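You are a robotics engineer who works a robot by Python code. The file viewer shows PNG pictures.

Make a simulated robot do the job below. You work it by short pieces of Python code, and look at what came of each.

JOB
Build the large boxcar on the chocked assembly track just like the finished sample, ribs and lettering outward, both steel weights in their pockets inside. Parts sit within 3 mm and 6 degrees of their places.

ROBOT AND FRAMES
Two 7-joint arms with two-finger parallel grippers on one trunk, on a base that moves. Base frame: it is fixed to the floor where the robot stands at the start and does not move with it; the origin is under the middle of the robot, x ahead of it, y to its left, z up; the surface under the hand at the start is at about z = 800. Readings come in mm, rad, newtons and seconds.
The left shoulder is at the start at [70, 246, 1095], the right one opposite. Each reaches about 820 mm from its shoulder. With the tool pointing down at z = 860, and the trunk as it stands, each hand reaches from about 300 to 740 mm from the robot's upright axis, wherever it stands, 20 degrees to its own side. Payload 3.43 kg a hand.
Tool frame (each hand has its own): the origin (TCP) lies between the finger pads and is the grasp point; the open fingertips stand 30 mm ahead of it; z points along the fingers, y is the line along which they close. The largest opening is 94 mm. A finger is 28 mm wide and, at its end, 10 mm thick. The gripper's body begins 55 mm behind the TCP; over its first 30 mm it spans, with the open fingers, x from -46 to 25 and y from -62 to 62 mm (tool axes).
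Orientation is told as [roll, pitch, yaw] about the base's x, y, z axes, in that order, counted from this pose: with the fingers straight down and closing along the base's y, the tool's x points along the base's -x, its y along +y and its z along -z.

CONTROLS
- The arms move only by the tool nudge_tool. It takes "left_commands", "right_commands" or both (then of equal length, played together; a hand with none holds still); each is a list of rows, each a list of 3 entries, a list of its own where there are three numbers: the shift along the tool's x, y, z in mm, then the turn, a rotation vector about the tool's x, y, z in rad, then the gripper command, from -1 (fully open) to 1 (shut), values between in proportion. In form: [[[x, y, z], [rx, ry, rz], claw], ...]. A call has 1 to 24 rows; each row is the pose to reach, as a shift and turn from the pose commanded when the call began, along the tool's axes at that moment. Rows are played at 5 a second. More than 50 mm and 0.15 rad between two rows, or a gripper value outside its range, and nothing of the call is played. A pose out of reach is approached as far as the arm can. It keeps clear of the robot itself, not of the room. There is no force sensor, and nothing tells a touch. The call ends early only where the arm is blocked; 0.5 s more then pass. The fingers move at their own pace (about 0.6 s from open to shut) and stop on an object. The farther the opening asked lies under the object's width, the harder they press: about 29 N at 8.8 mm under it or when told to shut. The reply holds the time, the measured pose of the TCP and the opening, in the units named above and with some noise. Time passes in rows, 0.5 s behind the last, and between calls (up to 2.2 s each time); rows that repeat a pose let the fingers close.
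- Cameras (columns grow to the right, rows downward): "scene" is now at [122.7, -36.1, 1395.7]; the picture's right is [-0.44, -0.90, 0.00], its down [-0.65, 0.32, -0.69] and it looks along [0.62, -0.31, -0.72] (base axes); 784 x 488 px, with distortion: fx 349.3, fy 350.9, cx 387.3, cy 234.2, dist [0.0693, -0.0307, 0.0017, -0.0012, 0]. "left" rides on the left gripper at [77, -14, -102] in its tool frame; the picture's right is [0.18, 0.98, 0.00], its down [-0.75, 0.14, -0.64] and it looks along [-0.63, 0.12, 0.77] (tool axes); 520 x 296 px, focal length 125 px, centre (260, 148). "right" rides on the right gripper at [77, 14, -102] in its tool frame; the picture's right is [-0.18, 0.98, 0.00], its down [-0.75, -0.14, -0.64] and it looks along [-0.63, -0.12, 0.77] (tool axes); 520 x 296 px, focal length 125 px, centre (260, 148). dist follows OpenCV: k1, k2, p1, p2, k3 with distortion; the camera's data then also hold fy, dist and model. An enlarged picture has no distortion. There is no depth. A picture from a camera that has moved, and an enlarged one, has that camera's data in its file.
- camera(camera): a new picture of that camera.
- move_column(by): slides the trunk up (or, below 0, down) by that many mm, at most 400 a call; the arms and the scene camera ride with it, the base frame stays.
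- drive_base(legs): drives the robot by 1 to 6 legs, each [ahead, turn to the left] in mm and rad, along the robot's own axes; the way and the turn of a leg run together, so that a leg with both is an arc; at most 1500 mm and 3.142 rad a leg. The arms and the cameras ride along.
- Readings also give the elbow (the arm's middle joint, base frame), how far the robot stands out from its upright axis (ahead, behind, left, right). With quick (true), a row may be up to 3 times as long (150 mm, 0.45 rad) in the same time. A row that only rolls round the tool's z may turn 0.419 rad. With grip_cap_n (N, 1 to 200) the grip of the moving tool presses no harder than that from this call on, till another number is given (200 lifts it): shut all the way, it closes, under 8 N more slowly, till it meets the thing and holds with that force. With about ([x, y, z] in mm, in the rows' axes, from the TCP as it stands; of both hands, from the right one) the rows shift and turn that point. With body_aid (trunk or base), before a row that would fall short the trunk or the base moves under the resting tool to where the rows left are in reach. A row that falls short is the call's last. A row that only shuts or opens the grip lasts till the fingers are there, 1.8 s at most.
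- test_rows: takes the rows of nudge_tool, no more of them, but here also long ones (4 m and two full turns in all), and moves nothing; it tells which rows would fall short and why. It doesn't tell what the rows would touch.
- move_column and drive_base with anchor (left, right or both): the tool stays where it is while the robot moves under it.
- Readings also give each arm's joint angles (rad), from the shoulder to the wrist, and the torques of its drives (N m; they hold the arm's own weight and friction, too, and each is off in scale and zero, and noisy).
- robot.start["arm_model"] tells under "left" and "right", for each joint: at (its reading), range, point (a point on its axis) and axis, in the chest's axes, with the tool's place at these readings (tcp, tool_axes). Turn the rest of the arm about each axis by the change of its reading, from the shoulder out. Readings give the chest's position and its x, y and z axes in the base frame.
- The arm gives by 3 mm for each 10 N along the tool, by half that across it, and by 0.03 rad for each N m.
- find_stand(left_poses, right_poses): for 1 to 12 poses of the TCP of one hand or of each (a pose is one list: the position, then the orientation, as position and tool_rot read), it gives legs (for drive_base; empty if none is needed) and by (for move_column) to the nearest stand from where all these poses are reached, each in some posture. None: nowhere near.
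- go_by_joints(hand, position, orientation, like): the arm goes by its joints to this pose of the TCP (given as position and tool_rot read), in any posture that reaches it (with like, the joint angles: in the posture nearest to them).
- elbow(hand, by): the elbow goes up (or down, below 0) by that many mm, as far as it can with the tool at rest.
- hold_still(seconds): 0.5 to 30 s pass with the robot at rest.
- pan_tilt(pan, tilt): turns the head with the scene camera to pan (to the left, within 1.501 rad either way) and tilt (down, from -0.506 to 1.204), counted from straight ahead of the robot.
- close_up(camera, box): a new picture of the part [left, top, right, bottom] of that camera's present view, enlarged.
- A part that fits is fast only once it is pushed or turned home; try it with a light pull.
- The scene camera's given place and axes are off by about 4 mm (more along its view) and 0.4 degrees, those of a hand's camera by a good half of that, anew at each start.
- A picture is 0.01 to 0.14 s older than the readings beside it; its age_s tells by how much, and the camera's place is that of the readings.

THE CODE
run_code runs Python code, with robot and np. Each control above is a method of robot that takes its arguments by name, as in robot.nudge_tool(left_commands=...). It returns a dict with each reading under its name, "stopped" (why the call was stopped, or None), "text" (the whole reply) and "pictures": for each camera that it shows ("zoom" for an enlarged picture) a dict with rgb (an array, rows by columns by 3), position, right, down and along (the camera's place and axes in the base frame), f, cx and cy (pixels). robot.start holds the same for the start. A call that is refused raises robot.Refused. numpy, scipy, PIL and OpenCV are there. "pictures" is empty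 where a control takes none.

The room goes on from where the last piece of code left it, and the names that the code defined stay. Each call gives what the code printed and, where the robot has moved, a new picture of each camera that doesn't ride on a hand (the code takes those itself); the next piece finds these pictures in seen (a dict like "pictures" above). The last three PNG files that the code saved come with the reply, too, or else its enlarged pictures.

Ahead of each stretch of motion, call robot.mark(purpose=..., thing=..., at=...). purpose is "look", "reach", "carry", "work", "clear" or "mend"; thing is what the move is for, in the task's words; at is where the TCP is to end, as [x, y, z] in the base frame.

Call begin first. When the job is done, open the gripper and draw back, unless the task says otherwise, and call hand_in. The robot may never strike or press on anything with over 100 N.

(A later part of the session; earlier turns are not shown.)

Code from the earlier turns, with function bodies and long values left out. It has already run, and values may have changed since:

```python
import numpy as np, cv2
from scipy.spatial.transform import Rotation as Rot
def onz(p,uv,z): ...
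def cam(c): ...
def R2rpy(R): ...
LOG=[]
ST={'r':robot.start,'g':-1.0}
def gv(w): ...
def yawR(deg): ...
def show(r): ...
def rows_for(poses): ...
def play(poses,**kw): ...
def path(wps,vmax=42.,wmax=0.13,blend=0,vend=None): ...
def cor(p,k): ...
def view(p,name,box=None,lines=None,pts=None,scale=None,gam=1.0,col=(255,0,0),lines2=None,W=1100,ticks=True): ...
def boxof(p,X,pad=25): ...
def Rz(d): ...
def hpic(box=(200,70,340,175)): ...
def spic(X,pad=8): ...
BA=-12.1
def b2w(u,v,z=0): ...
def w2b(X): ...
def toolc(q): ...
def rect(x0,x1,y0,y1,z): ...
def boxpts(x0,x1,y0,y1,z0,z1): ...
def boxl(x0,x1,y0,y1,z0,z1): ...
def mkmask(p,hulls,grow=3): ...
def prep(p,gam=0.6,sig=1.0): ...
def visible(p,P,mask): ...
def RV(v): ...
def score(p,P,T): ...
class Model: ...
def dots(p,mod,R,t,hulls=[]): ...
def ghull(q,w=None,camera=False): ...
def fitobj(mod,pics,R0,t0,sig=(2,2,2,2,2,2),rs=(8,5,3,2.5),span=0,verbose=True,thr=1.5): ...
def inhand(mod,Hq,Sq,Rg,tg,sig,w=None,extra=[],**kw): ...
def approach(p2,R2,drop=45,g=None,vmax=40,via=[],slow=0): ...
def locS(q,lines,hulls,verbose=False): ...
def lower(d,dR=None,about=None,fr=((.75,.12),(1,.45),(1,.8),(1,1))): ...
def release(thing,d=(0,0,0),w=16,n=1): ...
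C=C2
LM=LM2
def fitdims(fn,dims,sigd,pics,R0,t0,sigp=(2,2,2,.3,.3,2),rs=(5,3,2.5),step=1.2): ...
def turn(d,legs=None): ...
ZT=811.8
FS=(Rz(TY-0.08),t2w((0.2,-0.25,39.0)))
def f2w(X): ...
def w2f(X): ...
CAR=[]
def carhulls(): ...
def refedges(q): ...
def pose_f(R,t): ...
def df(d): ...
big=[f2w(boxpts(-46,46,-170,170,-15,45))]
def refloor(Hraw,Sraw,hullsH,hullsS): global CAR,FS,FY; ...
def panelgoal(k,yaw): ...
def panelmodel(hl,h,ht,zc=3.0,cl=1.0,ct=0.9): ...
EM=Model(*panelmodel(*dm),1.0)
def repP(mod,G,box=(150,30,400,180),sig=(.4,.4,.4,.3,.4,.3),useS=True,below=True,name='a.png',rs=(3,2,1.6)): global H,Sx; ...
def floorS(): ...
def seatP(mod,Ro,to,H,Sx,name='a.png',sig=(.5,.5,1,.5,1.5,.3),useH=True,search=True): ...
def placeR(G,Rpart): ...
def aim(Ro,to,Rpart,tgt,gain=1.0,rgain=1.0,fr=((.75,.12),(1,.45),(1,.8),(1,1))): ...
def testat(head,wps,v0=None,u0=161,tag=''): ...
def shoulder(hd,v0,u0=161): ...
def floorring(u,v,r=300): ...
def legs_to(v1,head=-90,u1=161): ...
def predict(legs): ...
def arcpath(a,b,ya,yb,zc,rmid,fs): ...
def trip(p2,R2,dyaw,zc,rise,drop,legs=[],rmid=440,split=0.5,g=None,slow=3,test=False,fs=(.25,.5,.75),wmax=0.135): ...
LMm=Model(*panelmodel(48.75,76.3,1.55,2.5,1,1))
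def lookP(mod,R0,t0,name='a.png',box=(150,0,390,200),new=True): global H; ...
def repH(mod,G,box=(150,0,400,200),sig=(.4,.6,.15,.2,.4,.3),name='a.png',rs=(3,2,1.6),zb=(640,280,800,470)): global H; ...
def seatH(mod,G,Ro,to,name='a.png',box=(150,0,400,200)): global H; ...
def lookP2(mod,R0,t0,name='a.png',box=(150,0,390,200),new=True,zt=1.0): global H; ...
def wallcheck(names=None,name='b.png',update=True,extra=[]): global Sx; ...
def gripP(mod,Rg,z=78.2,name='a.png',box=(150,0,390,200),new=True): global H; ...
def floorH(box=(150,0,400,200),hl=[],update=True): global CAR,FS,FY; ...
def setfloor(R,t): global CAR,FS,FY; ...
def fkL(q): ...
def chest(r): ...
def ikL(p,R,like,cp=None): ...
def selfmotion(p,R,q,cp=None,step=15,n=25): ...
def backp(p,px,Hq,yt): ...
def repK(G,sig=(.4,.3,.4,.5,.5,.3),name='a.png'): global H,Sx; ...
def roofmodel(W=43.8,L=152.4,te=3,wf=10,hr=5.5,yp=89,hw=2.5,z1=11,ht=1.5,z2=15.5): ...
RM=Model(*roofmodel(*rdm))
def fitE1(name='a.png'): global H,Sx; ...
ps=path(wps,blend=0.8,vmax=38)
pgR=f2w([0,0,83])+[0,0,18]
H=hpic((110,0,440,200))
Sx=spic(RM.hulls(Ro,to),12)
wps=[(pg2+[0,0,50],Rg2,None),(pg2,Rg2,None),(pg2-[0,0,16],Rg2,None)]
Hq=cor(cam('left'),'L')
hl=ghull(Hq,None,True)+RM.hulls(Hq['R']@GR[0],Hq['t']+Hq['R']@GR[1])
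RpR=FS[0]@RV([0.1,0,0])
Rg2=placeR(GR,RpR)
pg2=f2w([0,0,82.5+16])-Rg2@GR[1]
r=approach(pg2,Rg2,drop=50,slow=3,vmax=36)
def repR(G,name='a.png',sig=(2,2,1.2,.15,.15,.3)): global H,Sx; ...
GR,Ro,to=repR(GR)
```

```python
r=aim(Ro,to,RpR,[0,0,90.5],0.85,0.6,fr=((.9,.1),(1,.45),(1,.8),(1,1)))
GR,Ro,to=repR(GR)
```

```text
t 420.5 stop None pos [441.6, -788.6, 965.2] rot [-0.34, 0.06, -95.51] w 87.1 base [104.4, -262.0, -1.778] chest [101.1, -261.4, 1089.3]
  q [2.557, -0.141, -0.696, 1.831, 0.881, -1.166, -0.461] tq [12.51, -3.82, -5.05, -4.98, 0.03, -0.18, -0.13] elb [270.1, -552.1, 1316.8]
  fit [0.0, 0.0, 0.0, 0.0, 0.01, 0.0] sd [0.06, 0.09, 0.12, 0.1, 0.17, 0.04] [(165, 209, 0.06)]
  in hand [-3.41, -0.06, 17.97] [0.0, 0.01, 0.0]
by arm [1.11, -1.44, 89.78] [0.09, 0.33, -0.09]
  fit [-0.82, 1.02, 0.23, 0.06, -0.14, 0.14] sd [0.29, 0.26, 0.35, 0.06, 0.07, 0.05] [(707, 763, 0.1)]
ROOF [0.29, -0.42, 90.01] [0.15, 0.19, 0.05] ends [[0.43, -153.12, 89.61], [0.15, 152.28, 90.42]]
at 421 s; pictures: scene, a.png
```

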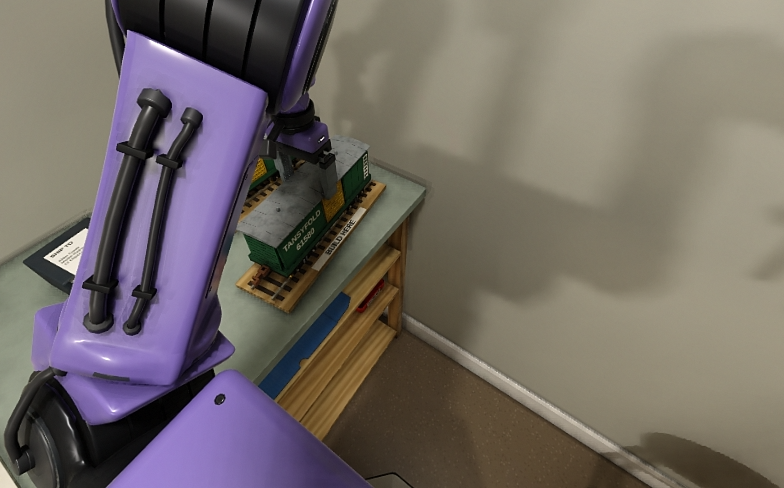

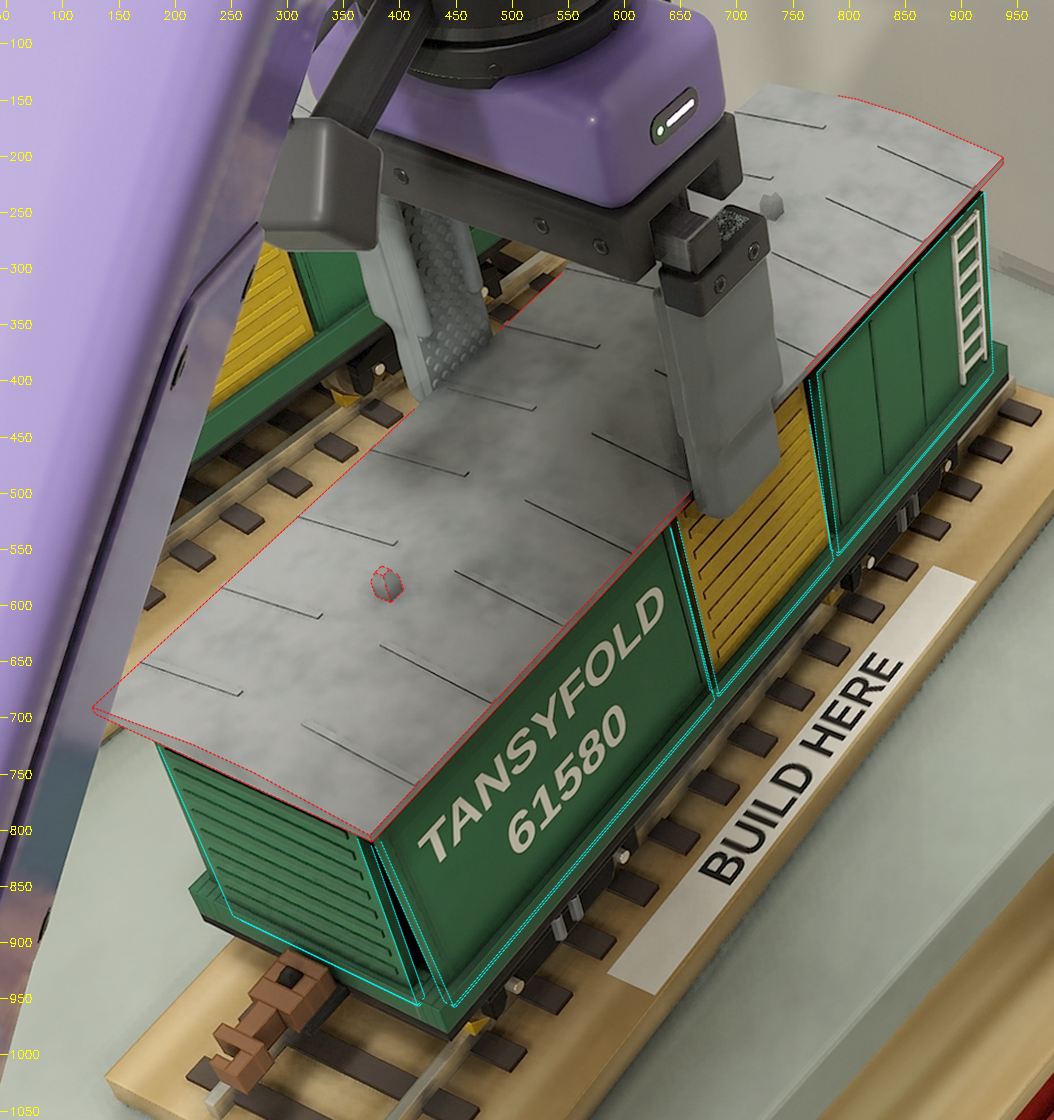

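```python
robot.mark(purpose='work',thing='roof',at=(ST['cp']+[0,0,-7.5]).tolist())
r=lower(df([-0.2,0.35,-3.8]),fr=((1,.25),(1,.6),(1,.9),(1,1)))
GR,Ro,to=repR(GR)
```

```text
t 421.7 stop None pos [440.2, -788.2, 960.4] rot [-0.34, 0.06, -95.51] w 87.1 base [104.4, -262.0, -1.778] chest [101.0, -261.3, 1089.3]
  q [2.552, -0.141, -0.691, 1.833, 0.881, -1.157, -0.464] tq [12.3, -3.73, -5.03, -5.42, 0.04, -0.14, -0.09] elb [269.9, -553.4, 1314.6]
  fit [-0.0, -0.0, -0.0, 0.0, 0.0, -0.0] sd [0.06, 0.1, 0.11, 0.09, 0.17, 0.03] [(167, 209, 0.07)]
  in hand [-3.41, -0.06, 17.97] [0.0, 0.0, -0.0]
by arm [0.67, -0.61, 87.6] [0.07, 0.4, -0.09]
  fit [-1.53, 0.06, -0.43, 0.11, -0.18, 0.18] sd [0.28, 0.26, 0.35, 0.06, 0.07, 0.04] [(710, 760, 0.1)]
ROOF [-0.86, -0.55, 87.18] [0.18, 0.22, 0.09] ends [[-0.64, -153.25, 86.71], [-1.09, 152.15, 87.65]]
at 422 s; pictures: scene, a.png
```

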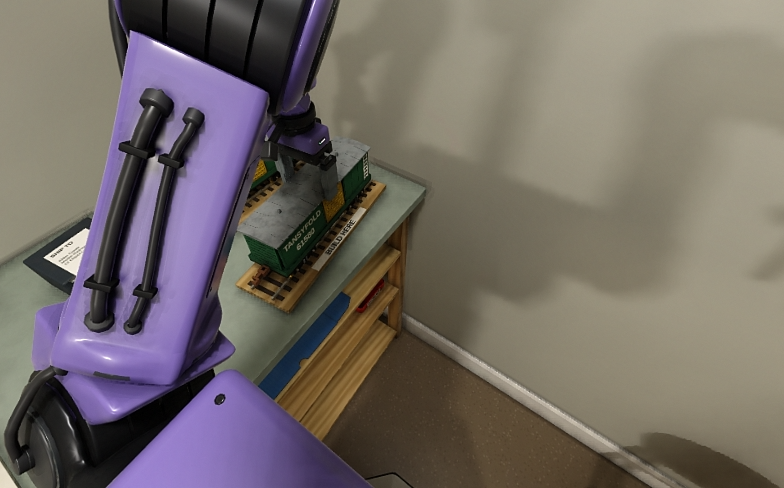

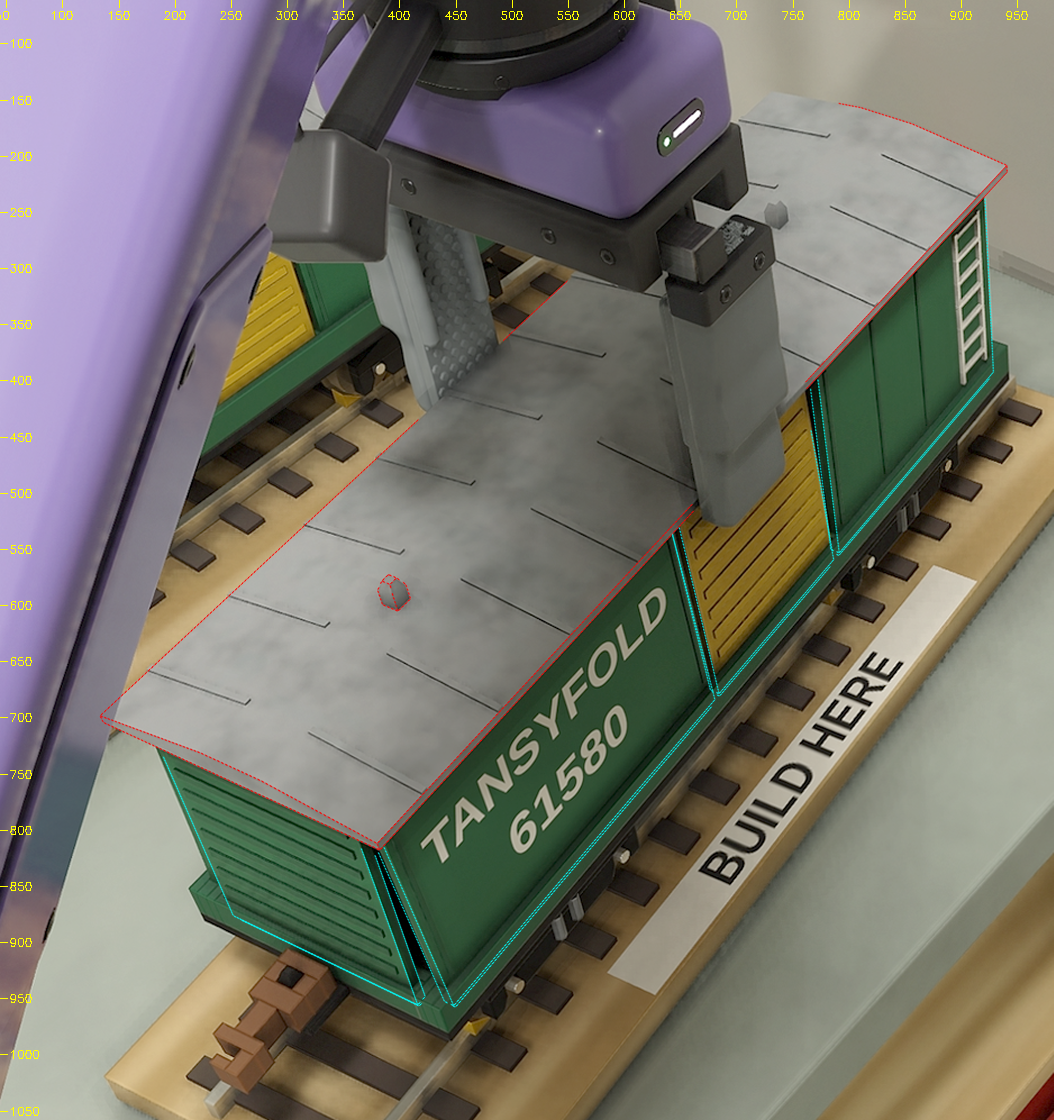

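```python
r=lower(df([0.6,0.35,-3.0]),fr=((1,.25),(1,.6),(1,.9),(1,1)))
GR,Ro,to=repR(GR)
```

```text
t 422.5 stop None pos [440.9, -787.9, 957.9] rot [-0.34, 0.06, -95.51] w 87.1 base [104.4, -262.0, -1.778] chest [101.0, -261.4, 1089.3]
  q [2.55, -0.138, -0.691, 1.838, 0.881, -1.148, -0.471] tq [12.66, -3.95, -5.09, -4.96, 0.02, -0.17, -0.09] elb [271.5, -555.5, 1318.4]
  fit [0.0, -0.0, 0.0, 0.0, 0.0, 0.0] sd [0.06, 0.09, 0.11, 0.1, 0.17, 0.04] [(161, 209, 0.07)]
  in hand [-3.41, -0.06, 17.97] [0.0, 0.0, 0.0]
by arm [-0.73, 0.31, 84.19] [0.09, 0.32, -0.08]
  fit [0.51, -0.16, 0.44, 0.09, -0.13, 0.12] sd [0.28, 0.26, 0.35, 0.06, 0.07, 0.05] [(708, 760, 0.1)]
ROOF [-0.22, 0.15, 84.62] [0.18, 0.19, 0.05] ends [[-0.09, -152.55, 84.14], [-0.34, 152.85, 85.1]]
at 423 s; pictures: scene, a.png
```

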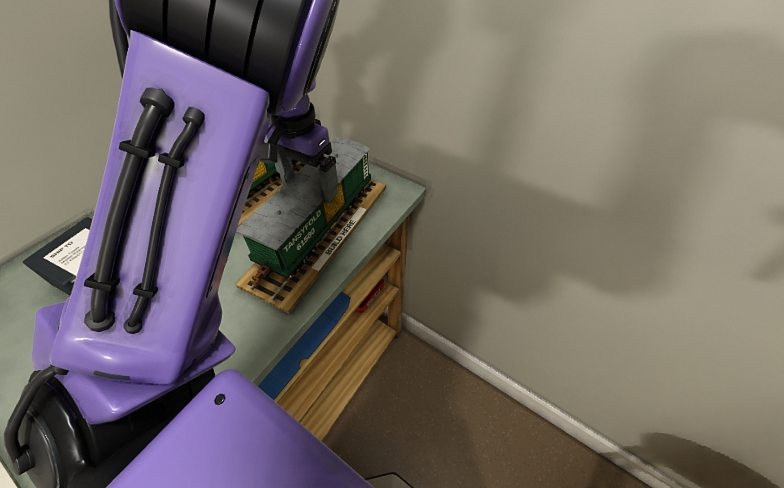

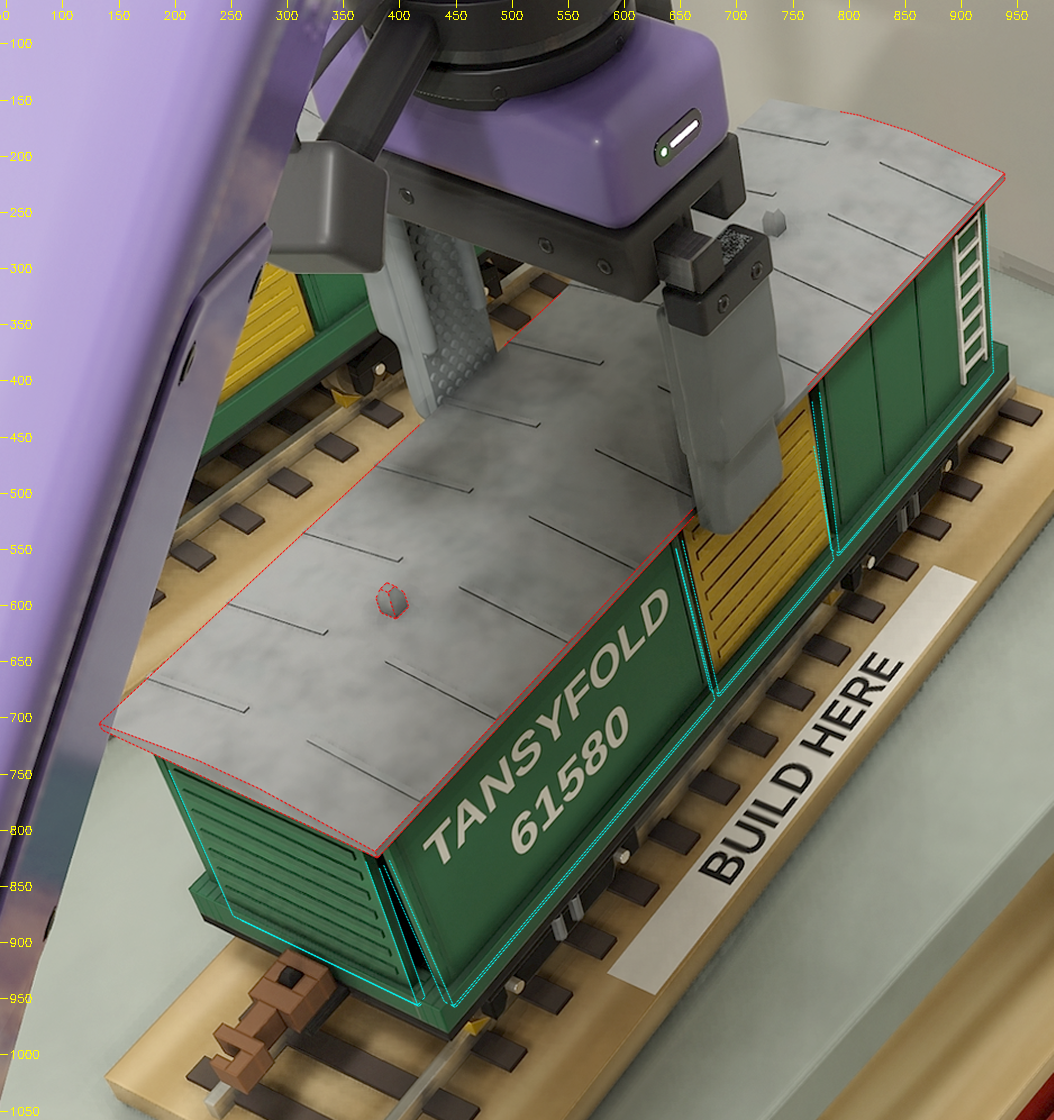

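```python
r=lower(df([0.1,0,-2.9]),fr=((1,.3),(1,.65),(1,.9),(1,1)))
GR,Ro,to=repR(GR)
```

```text
t 423.5 stop None pos [441.4, -788.3, 957.6] rot [0.06, 0.0, -95.51] w 87.1 base [104.4, -262.0, -1.778] chest [102.2, -262.1, 1087.7]
  q [2.543, -0.136, -0.689, 1.836, 0.88, -1.141, -0.471] tq [10.21, -2.83, -4.1, -3.84, 0.05, -0.17, -0.09] elb [269.3, -553.5, 1316.1]
  fit [-0.0, -0.0, 0.01, -0.01, 0.0, -0.0] sd [0.06, 0.1, 0.11, 0.1, 0.17, 0.04] [(158, 209, 0.08)]
  in hand [-3.41, -0.06, 17.96] [-0.01, 0.0, -0.0]
by arm [-0.13, -0.07, 83.76] [0.13, 0.2, -0.08]
  fit [0.03, 0.17, -0.62, 0.07, -0.17, 0.16] sd [0.29, 0.27, 0.36, 0.06, 0.07, 0.05] [(709, 760, 0.11)]
ROOF [-0.1, 0.11, 83.14] [0.21, 0.03, 0.08] ends [[0.12, -152.59, 82.59], [-0.32, 152.81, 83.7]]
at 423 s; pictures: scene, a.png
```

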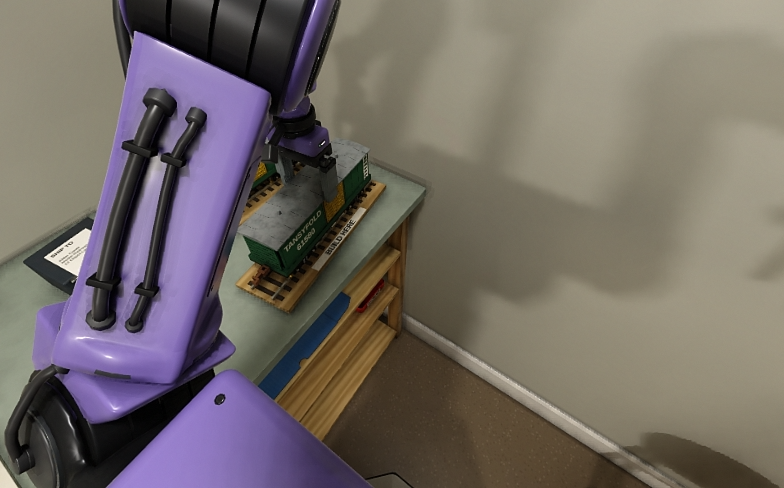

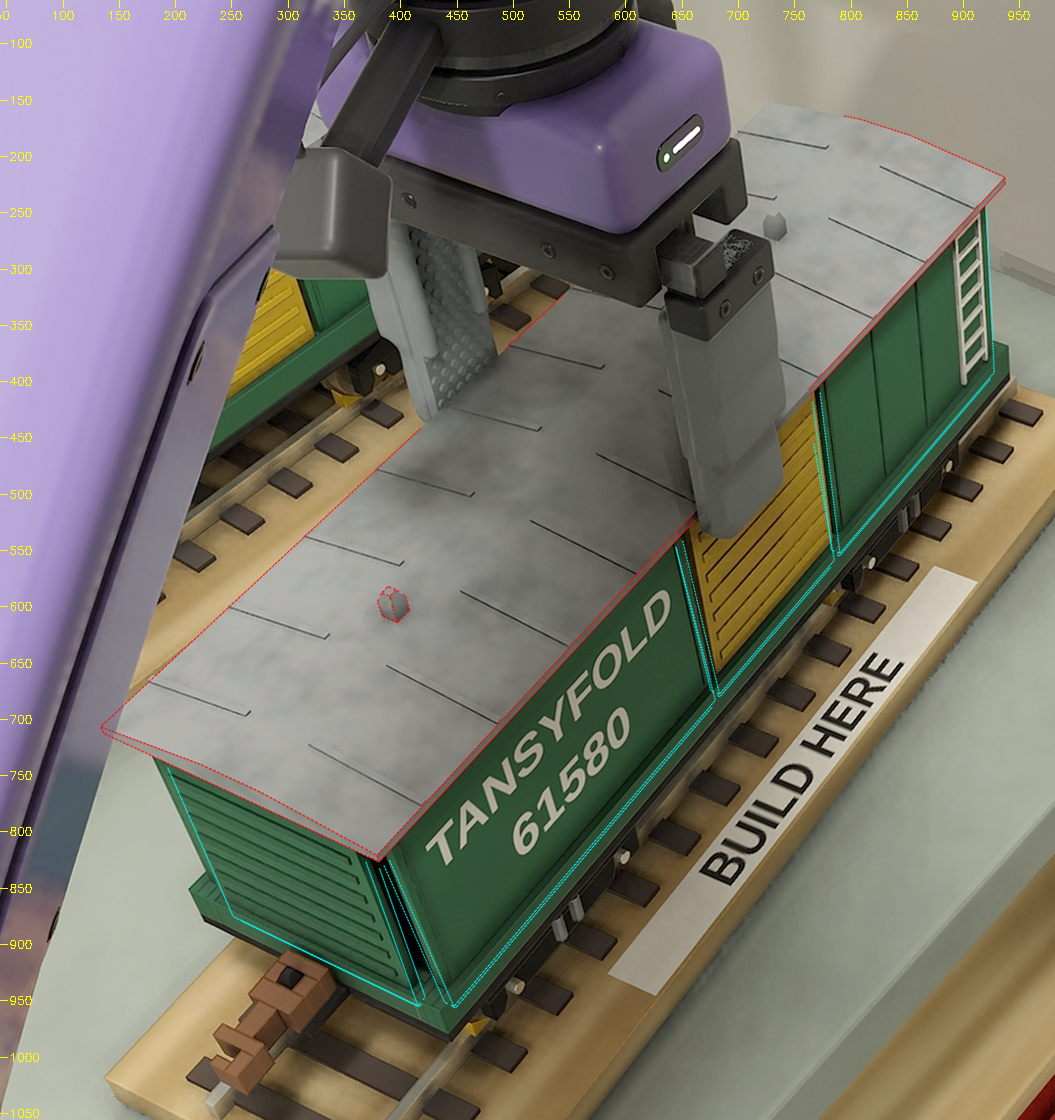

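```python
def leancheck(q,idx,occ,name='b.png',update=True,box=None):
    L_=[]
    for i in idx:
        mod,R_,t_=CAR[i]; keep=mod.P[:,2]>13; m2=Model(mod.lines,mod.solids); m2.P,m2.T=mod.P[keep],mod.T[keep]
        yaw=np.round(np.degrees(np.arctan2(*(FS[0].T@R_)[[1,0],0]))/90)*90; Ru_=FS[0]@Rz(yaw); tf=w2f(t_).copy()
        if abs(tf[0])>20: tf[0]=np.sign(tf[0])*38.4; tf[2]=3.5
        else: tf[1]=np.sign(tf[1])*147.7; tf[2]=4.1
        dq=np.linalg.norm(t_-q['position'])
        oc=occ+[h for j,(mm,Rj,tj) in enumerate(CAR) if j!=i and np.ptp(mm.P[:,2])>50 and np.linalg.norm(tj-q['position'])<dq-40 and abs(w2f(tj)[0]-tf[0])>20 and False for h in mm.hulls(Rj,tj)]
        prep(q); mk=mkmask(q,oc,2); sc=[]
        for a_ in np.arange(-4.5,4.6,0.15):
            R2=Ru_@RV([0,a_,0]); t2=f2w(tf)+Ru_@[0,0,7]-R2@[0,0,7]
            v=m2.vis(q,R2,t2); P,T=m2.P[v],m2.T[v]; v=visible(q,P@R2.T+t2,mk); P,T=P[v],T[v]
            sc.append((score(q,P@R2.T+t2,T@R2.T) if len(P)>5 else 0,a_))
        a_=max(sc)[1]; R2=Ru_@RV([0,a_,0]); t2=f2w(tf)+Ru_@[0,0,7]-R2@[0,0,7]
        R2,t2=fitobj(m2,[(q,oc)],R2,t2,sig=(.15,.4,.2,.1,.7,.1),rs=(2,1.6),verbose=False)
        print(i,'centre',w2f(t2+R2@[0,0,38]).round(2).tolist(),'top',w2f(t2+R2@[0,0,76]).round(2).tolist(),'lean in',round(np.degrees(np.arcsin(-(FS[0].T@R2)[2,0])),2))
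        L_+=list(dots(q,m2,R2,t2,oc))
        if update: CAR[i]=(mod,R2,t2)
    view(q,name,box if box is not None else boxof(q,[f2w(boxpts(-46,46,-170,170,-10,85))],10),L_,W=1500,gam=0.5)
leancheck(Sx,(3,8,9,10),RM.hulls(Ro,to)+ghull(H,None,True))
```

```text
3 centre [0.18, 149.85, 42.0] top [0.17, 152.47, 79.91] lean in -3.95
8 centre [-38.29, -97.61, 41.5] top [-38.24, -97.61, 79.5] lean in 0.08
9 centre [-38.64, -13.61, 41.5] top [-38.89, -13.6, 79.5] lean in -0.38
10 centre [-38.13, 82.87, 41.5] top [-37.76, 82.91, 79.5] lean in 0.56
at 423 s; pictures: b.png
```

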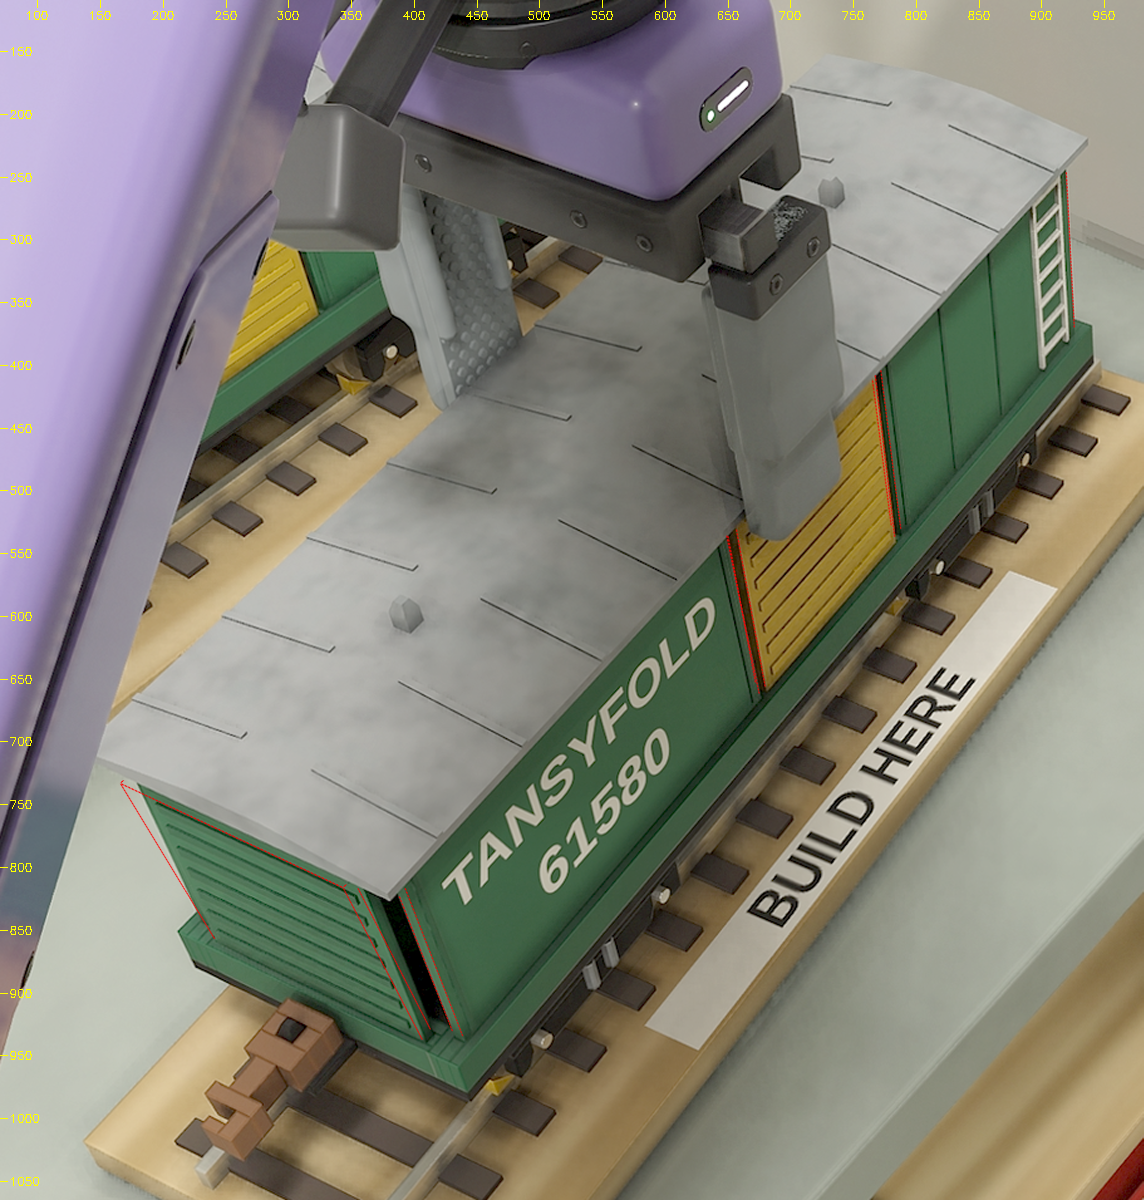

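```python
Ru=FS[0]@Rz(-90); CAR[3]=(EM,Ru,f2w([0.2,147.7,4.1])); CAR[7]=(LMm,FS[0]@Rz(180),f2w([38.4,96.8,3.4]))
oc=RM.hulls(Ro,to)
view(Sx,'a.png',(140,700,480,1000),dots(Sx,*CAR[3],oc),W=1300,gam=0.5,lines2=dots(Sx,*CAR[7],oc+CAR[3][0].hulls(*CAR[3][1:])))
```

```text
at 423 s; pictures: a.png
```

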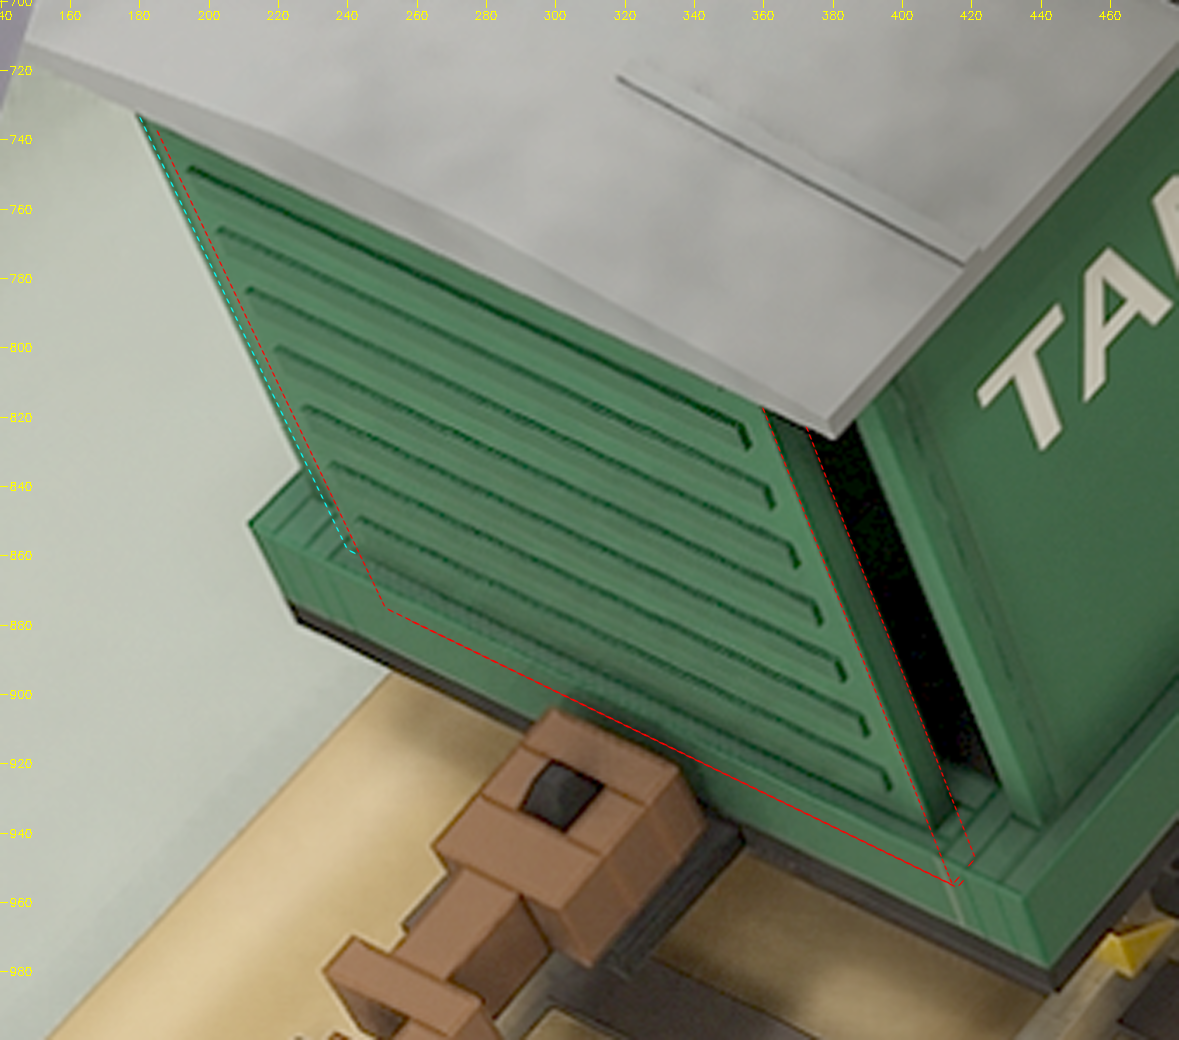

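```python
r=release('roof',d=(0,0,1.2),w=94)
ROOF=(Ro,to)
def boardmodel(W=9,L=150,t=5,yp=89.8,hh=2.85):
    ln=boxl(-W,W,-L,L,0,t)+[rect(-hh,hh,s*yp-hh,s*yp+hh,t) for s in (-1,1)]
    return ln,[boxpts(-W,W,-L,L,0,t)]
cs=np.array([LM[k] for k in ('rbNL','rbNR','rbFL','rbFR')]); print(np.array([w2b(x) for x in cs]).round(1))
tB=cs.mean(0); tB[2]=ZT; dv=cs[0]+cs[2]-cs[1]-cs[3]; RB=Rz(np.degrees(np.arctan2(dv[1],dv[0]))-90)
pics=[(C[k],[]) for k in ('MS9','MS2','MS5','ML0')]
RB,tB,bdm=fitdims(boardmodel,[9,150,5,89.8,2.85],[.7,1,.5,1,.4],pics,RB,tB,sigp=(2,2,.3,.1,.1,1),rs=(5,3,2))
print(w2b(tB).round(2).tolist(),np.degrees(Rot.from_matrix(RB).as_euler('xyz'))-[0,0,BA],bdm.round(2).tolist())
BM=Model(*boardmodel(*bdm))
view(C['MS2'],'a.png',boxof(C['MS2'],BM.hulls(RB,tB),25),dots(C['MS2'],BM,RB,tB,[]),W=1600,gam=0.8)
BY=np.degrees(Rot.from_matrix(RB).as_euler('xyz')[2]); Rg=yawR(BY-90); pgb=tB+[0,0,29.5+1.2]
for hd in (-45,-55,-65,-75):
    sh=shoulder(hd,-232,153.7); an=np.radians(hd+65)
    testat(hd,[(b2w(sh[0]+400*np.cos(an),sh[1]+400*np.sin(an),1000),yawR(-100+(hd+90)/2)),(pgb+[0,0,60],Rg),(pgb,Rg)],tag=f'd={np.linalg.norm(w2b(pgb)[:2]-sh):.0f}')
```

```text
t 424.1 stop None pos [441.0, -788.7, 955.7] rot [0.06, 0.11, -95.51] w 94.0 base [104.4, -262.0, -1.778] chest [102.5, -262.6, 1087.6]
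  q [2.543, -0.138, -0.689, 1.838, 0.88, -1.138, -0.473] tq [12.73, -3.55, -5.0, -4.73, 0.05, -0.22, -0.12] elb [269.0, -556.9, 1311.7]
[[519.  291.2 816.6]
 [520.5  -8.4 816.7]
 [536.9 291.4 816.6]
 [538.5  -8.4 816.6]]
  fit [-0.32, -0.27, 0.63, 0.11, -0.11, 0.09, 9.06, 149.68, 4.77, 89.79, 2.95] sd [0.03, 0.05, 0.07, 0.03, 0.1, 0.02, 0.02, 0.06, 0.06, 0.09, 0.06] [(333, 338, 0.26), (822, 839, 0.16), (804, 839, 0.18), (661, 822, 0.57)]
[528.42, 141.18, 812.43] [ 0.1 -0.1  0.4] [9.06, 149.68, 4.77, 89.79, 2.95]
d=291 -45 None every row is in reach
d=319 -55 None left hand would fall short: row 3 (row 3: joint 1, 7 at its end (1 is at the shoulder); short by 52.0 mm and 0.0 rad; another posture of the arm reaches the last pose; with body_aid the robot looks for a place from which the rows are in reach)
d=355 -65 None left hand would fall short: row 2, 3 (row 2: joint 1, 7 at its end (1 is at the shoulder); short by 36.0 mm and 0.017 rad; another posture of the arm reaches the last pose; with body_aid the robot looks for a place from which the rows are in reach)
d=396 -75 None left hand would fall short: row 2, 3 (row 2: joint 1, 7 at its end (1 is at the shoulder); short by 81.0 mm and 0.035 rad; another posture of the arm reaches the last pose; with body_aid the robot looks for a place from which the rows are in reach)
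at 424 s; pictures: scene, a.png
```

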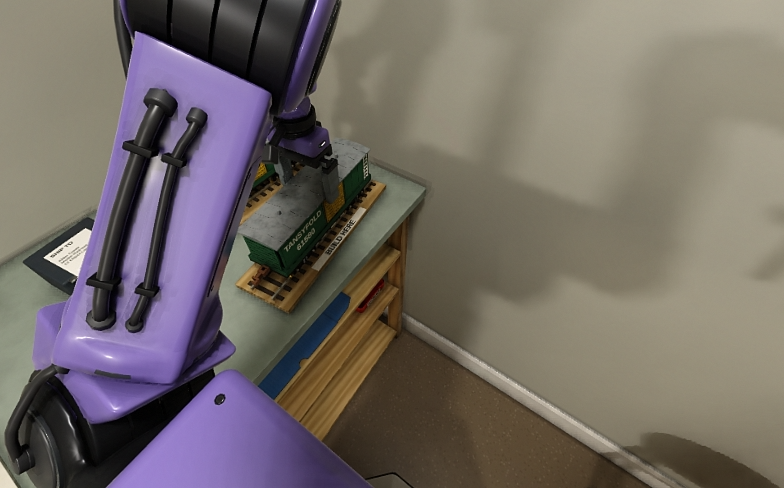

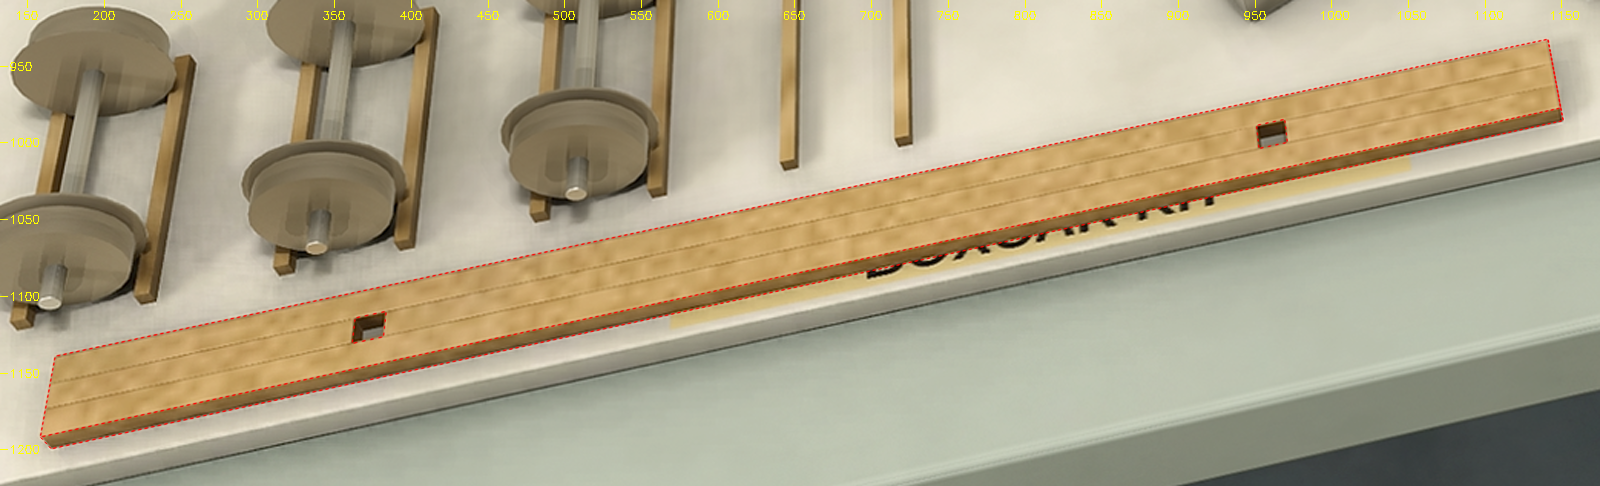

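```python
p=C['MS2']
view(p,'a.png',(460,930,900,1110),W=1500,gam=0.8)
for px in ((641,1017),(652,1016),(716,1002),(727,1001),(556,1036),(566,1035),(480,1052),(490,1051)): print(px,w2b(onz(p,px,ZT)).round(1))
```

```text
(641, 1017) [549.5 152.9 811.8]
(652, 1016) [549.  149.5 811.8]
(716, 1002) [549.3 129.4 811.8]
(727, 1001) [548.8 125.9 811.8]
(556, 1036) [548.9 179.2 811.8]
(566, 1035) [548.5 176.1 811.8]
(480, 1052) [548.8 202.5 811.8]
(490, 1051) [548.4 199.4 811.8]
at 424 s; pictures: a.png
```

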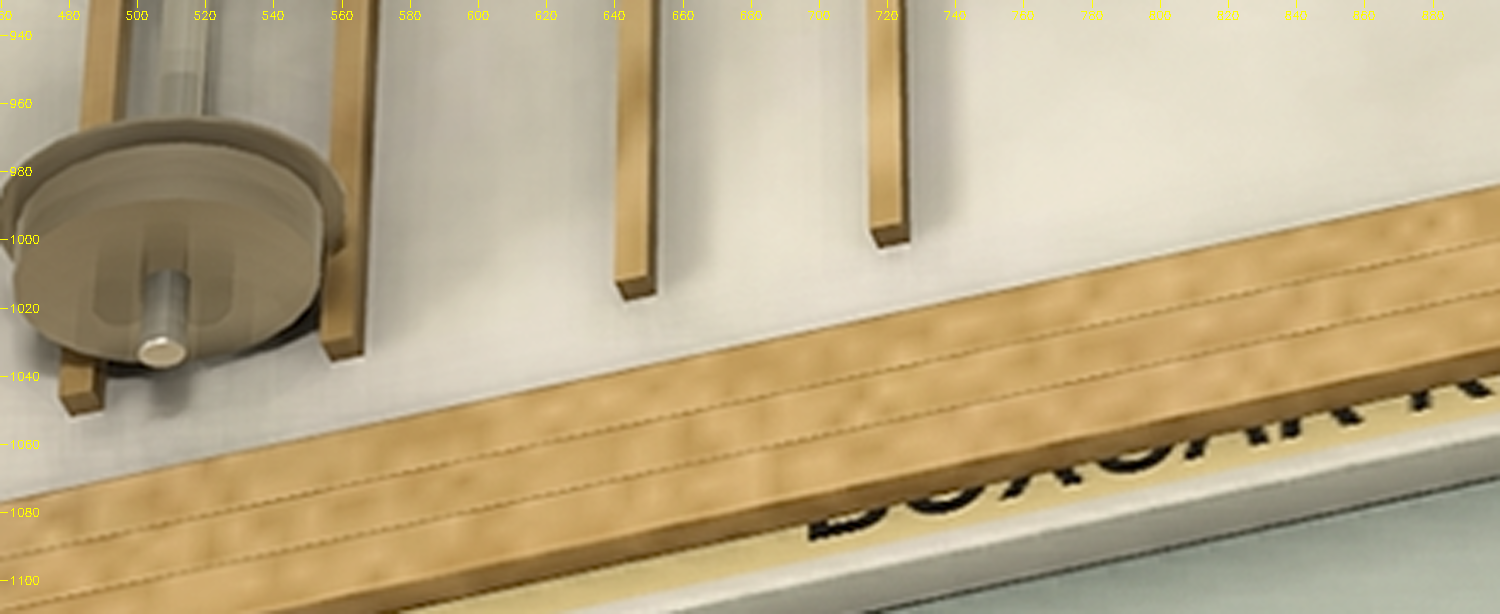

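```python
tB[2]=ZT+0.2; Rg=yawR(BY+90); pgb=tB+RB@[0,-33,0]; pgb[2]=ZT+29.5+1.2
for hd in (-55,-62,-70,-78):
    sh=shoulder(hd,-232,153.7); an=np.radians(hd+65)
    testat(hd,[(b2w(sh[0]+390*np.cos(an),sh[1]+390*np.sin(an),1000),yawR(-10+(hd+90)/2)),(pgb+[0,0,60],Rg),(pgb,Rg)],tag=f'd={np.linalg.norm(w2b(pgb)[:2]-sh):.0f}')
lg=[[0,np.radians(30)]]
trip(pgb+[0,0,12],Rg,173,lambda f:1010-60*max(0,f-.5)*2,50,45,lg,rmid=370,test=True)
```

```text
d=289 -55 None every row is in reach
d=313 -62 None every row is in reach
d=344 -70 None every row is in reach
d=377 -78 None every row is in reach
way [[596.0, -676.0, 1007.0], [711.0, -544.0, 1010.0], [755.0, -388.0, 1010.0], [751.0, -67.0, 1010.0], [655.0, 49.0, 980.0]] -> [529. 108. 854.] legs [[0.0, 0.52]]
every row is in reach
at 424 s; pictures: scene
```

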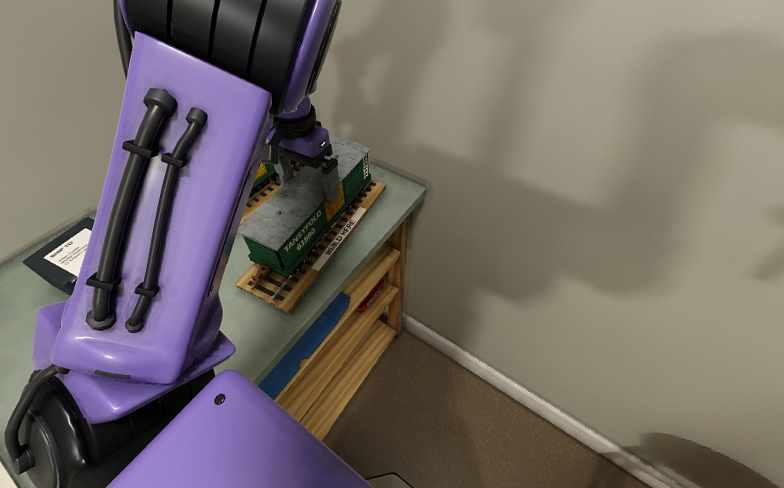

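```python
robot.mark(purpose='reach',thing='running board',at=pgb.tolist())
r=trip(pgb+[0,0,12],Rg,173,lambda f:1010-60*max(0,f-.5)*2,50,45,lg,rmid=370,g=gv(30))
H=hpic((150,0,400,200)); H['w']=r['left_gripper_width']
Rb_,tb_=fitobj(BM,[(H,ghull(H))],RB,tB,sig=(3,3,1.5,.1,.2,.5),span=4)
gb=H['R'].T@(tb_-H['t']); print('board in tool',gb.round(2).tolist(),np.degrees(Rot.from_matrix(Rb_@RB.T@Rg@H['R'].T).as_rotvec()).round(2).tolist(),H['t']-ST['cp'],tb_-tB)
view(H,'a.png',None,dots(H,BM,Rb_,tb_,ghull(H)),W=1200,gam=0.8)
```

```text
t 427.3 stop None pos [657.8, -541.0, 1011.5] rot [0.0, 0.23, -23.66] w 29.8 base [104.4, -262.0, -1.778] chest [101.5, -261.2, 1086.6]
  q [2.698, 0.087, -1.482, 2.016, 0.846, -1.244, -0.028] tq [3.97, -9.53, -4.57, -4.94, -0.08, -0.13, -0.13] elb [354.4, -512.5, 1342.6]
t 429.5 stop None pos [722.4, -218.3, 1012.0] rot [0.11, 0.06, 6.93] w 29.8 base [97.0, -263.9, -1.242] chest [101.9, -260.7, 1086.6]
  q [2.698, 0.087, -1.48, 2.018, 0.845, -1.239, -0.03] tq [4.73, -9.57, -4.37, -4.93, -0.06, -0.16, -0.12] elb [447.8, -352.9, 1345.5]
  bench u,v [ 154.3 -233.5] heading -59.23
  reading - aim [ 1.7 -2.8  2. ]
rows 15
t 432.9 stop None pos [539.5, -5.9, 855.7] rot [0.0, 0.06, 78.15] w 29.8 base [97.0, -263.9, -1.242] chest [101.7, -260.7, 1087.0]
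  q [2.627, 0.761, -2.021, 2.316, 1.497, -0.981, -0.255] tq [-2.25, -10.17, -6.05, -1.07, 0.07, -0.14, -0.13] elb [588.4, -256.6, 1259.9]
  fit [-0.26, 1.21, -1.28, 0.03, 0.22, -0.22] sd [0.04, 0.12, 0.33, 0.1, 0.19, 0.03] [(407, 432, 0.47)]
board in tool [-34.17, 0.87, 43.96] [0.12, 0.06, 0.05] [ 0.6 -0.   0.2] [-0.   1.2 -1.3]
at 433 s; pictures: scene, a.png
```

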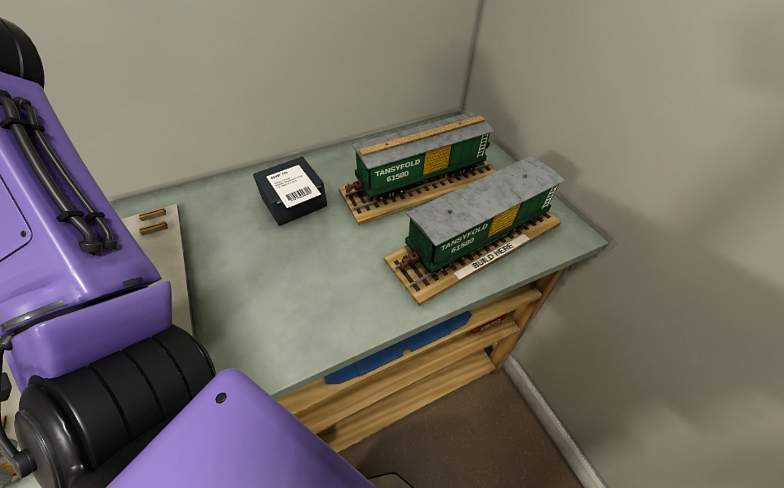

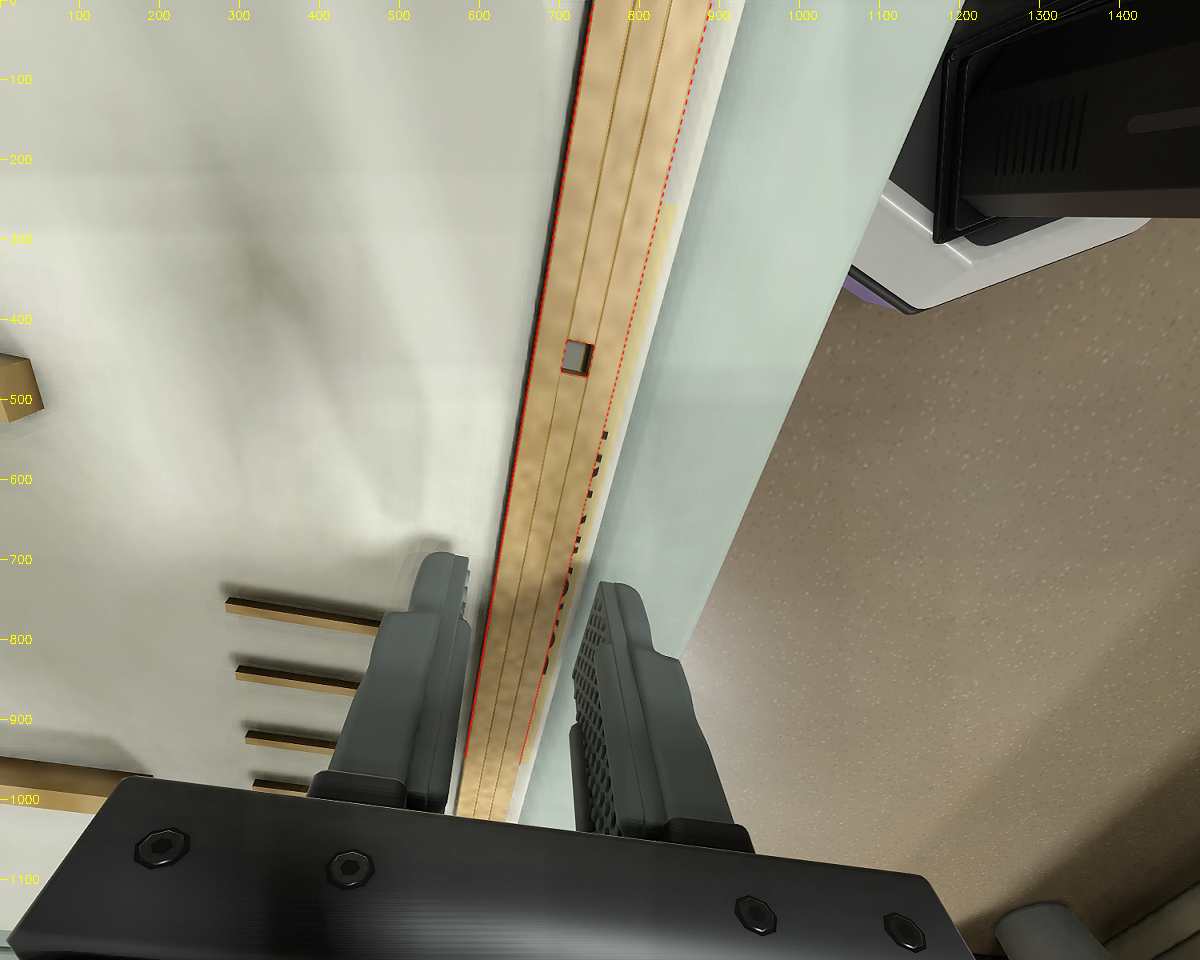

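```python
Hq=H; hl=ghull(Hq,None,True); rh=RM.hulls(*ROOF)
refloor(None,spic(big,10),[],hl+rh)
q=spic([f2w(boxpts(-46,46,-195,195,-39,115))]+list(big),8); Sx=locS(q,refedges(q),hl+carhulls()+rh)
ROOF=fitobj(RM,[(Sx,hl)],*ROOF,sig=(1,1,.4,.15,.15,.3),rs=(5,3,2)); print('ROOF',*pose_f(*ROOF))
leancheck(Sx,(8,9,10),RM.hulls(*ROOF))
r=lower(ST['cR']@np.array([0,0.7,12.3]),fr=((1,.3),(1,.7),(1,.95),(1,1)))
H=hpic((150,0,400,200)); H['w']=r['left_gripper_width']
Rb_,tb_=fitobj(BM,[(H,ghull(H))],Rb_,tb_,sig=(2,2,1.5,.1,.2,.5),span=2)
gb=H['R'].T@(tb_-H['t']); print('board in tool',gb.round(2).tolist(),H['t']-ST['cp'],tb_-tB)
view(H,'a.png',(450,300,1000,1000),dots(H,BM,Rb_,tb_,ghull(H)),W=1000,gam=0.8)
```

```text
fit [-0.03, 0.01, 0.0, -0.0, 0.0, -0.01] sd [0.07, 0.11, 0.05, 0.03, 0.03, 0.04] [(184, 223, 0.5)]
floor on track [0.24, 0.41, 39.15] -0.45
  fit [-0.08, 0.27, 0.16, 0.09, -0.08, -0.02] sd [0.16, 0.2, 0.25, 0.04, 0.06, 0.03] [(993, 1052, 0.09)]
ROOF [-0.15, 0.36, 83.3] [0.3, -0.05, 0.07]
8 centre [-38.32, -97.54, 41.5] top [-38.25, -97.54, 79.5] lean in 0.1
9 centre [-38.48, -13.59, 41.5] top [-38.56, -13.58, 79.5] lean in -0.11
10 centre [-40.71, 82.96, 41.4] top [-43.53, 82.96, 79.29] lean in -4.26
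t 434.0 stop None pos [540.6, -5.7, 842.2] rot [0.0, 0.06, 78.15] w 29.8 base [97.0, -263.9, -1.242] chest [101.6, -260.8, 1087.0]
  q [2.649, 0.792, -2.009, 2.306, 1.524, -0.946, -0.29] tq [-2.78, -10.12, -5.99, -1.41, -0.05, -0.2, -0.02] elb [593.5, -249.0, 1254.1]
  fit [0.13, 0.17, 0.17, 0.0, 0.22, 0.04] sd [0.04, 0.12, 0.29, 0.1, 0.19, 0.02] [(350, 402, 0.41)]
board in tool [-33.61, 0.49, 31.46] [1.1 0.6 0.2] [ 0.2  1.4 -1.1]
at 434 s; pictures: scene, b.png, a.png
```

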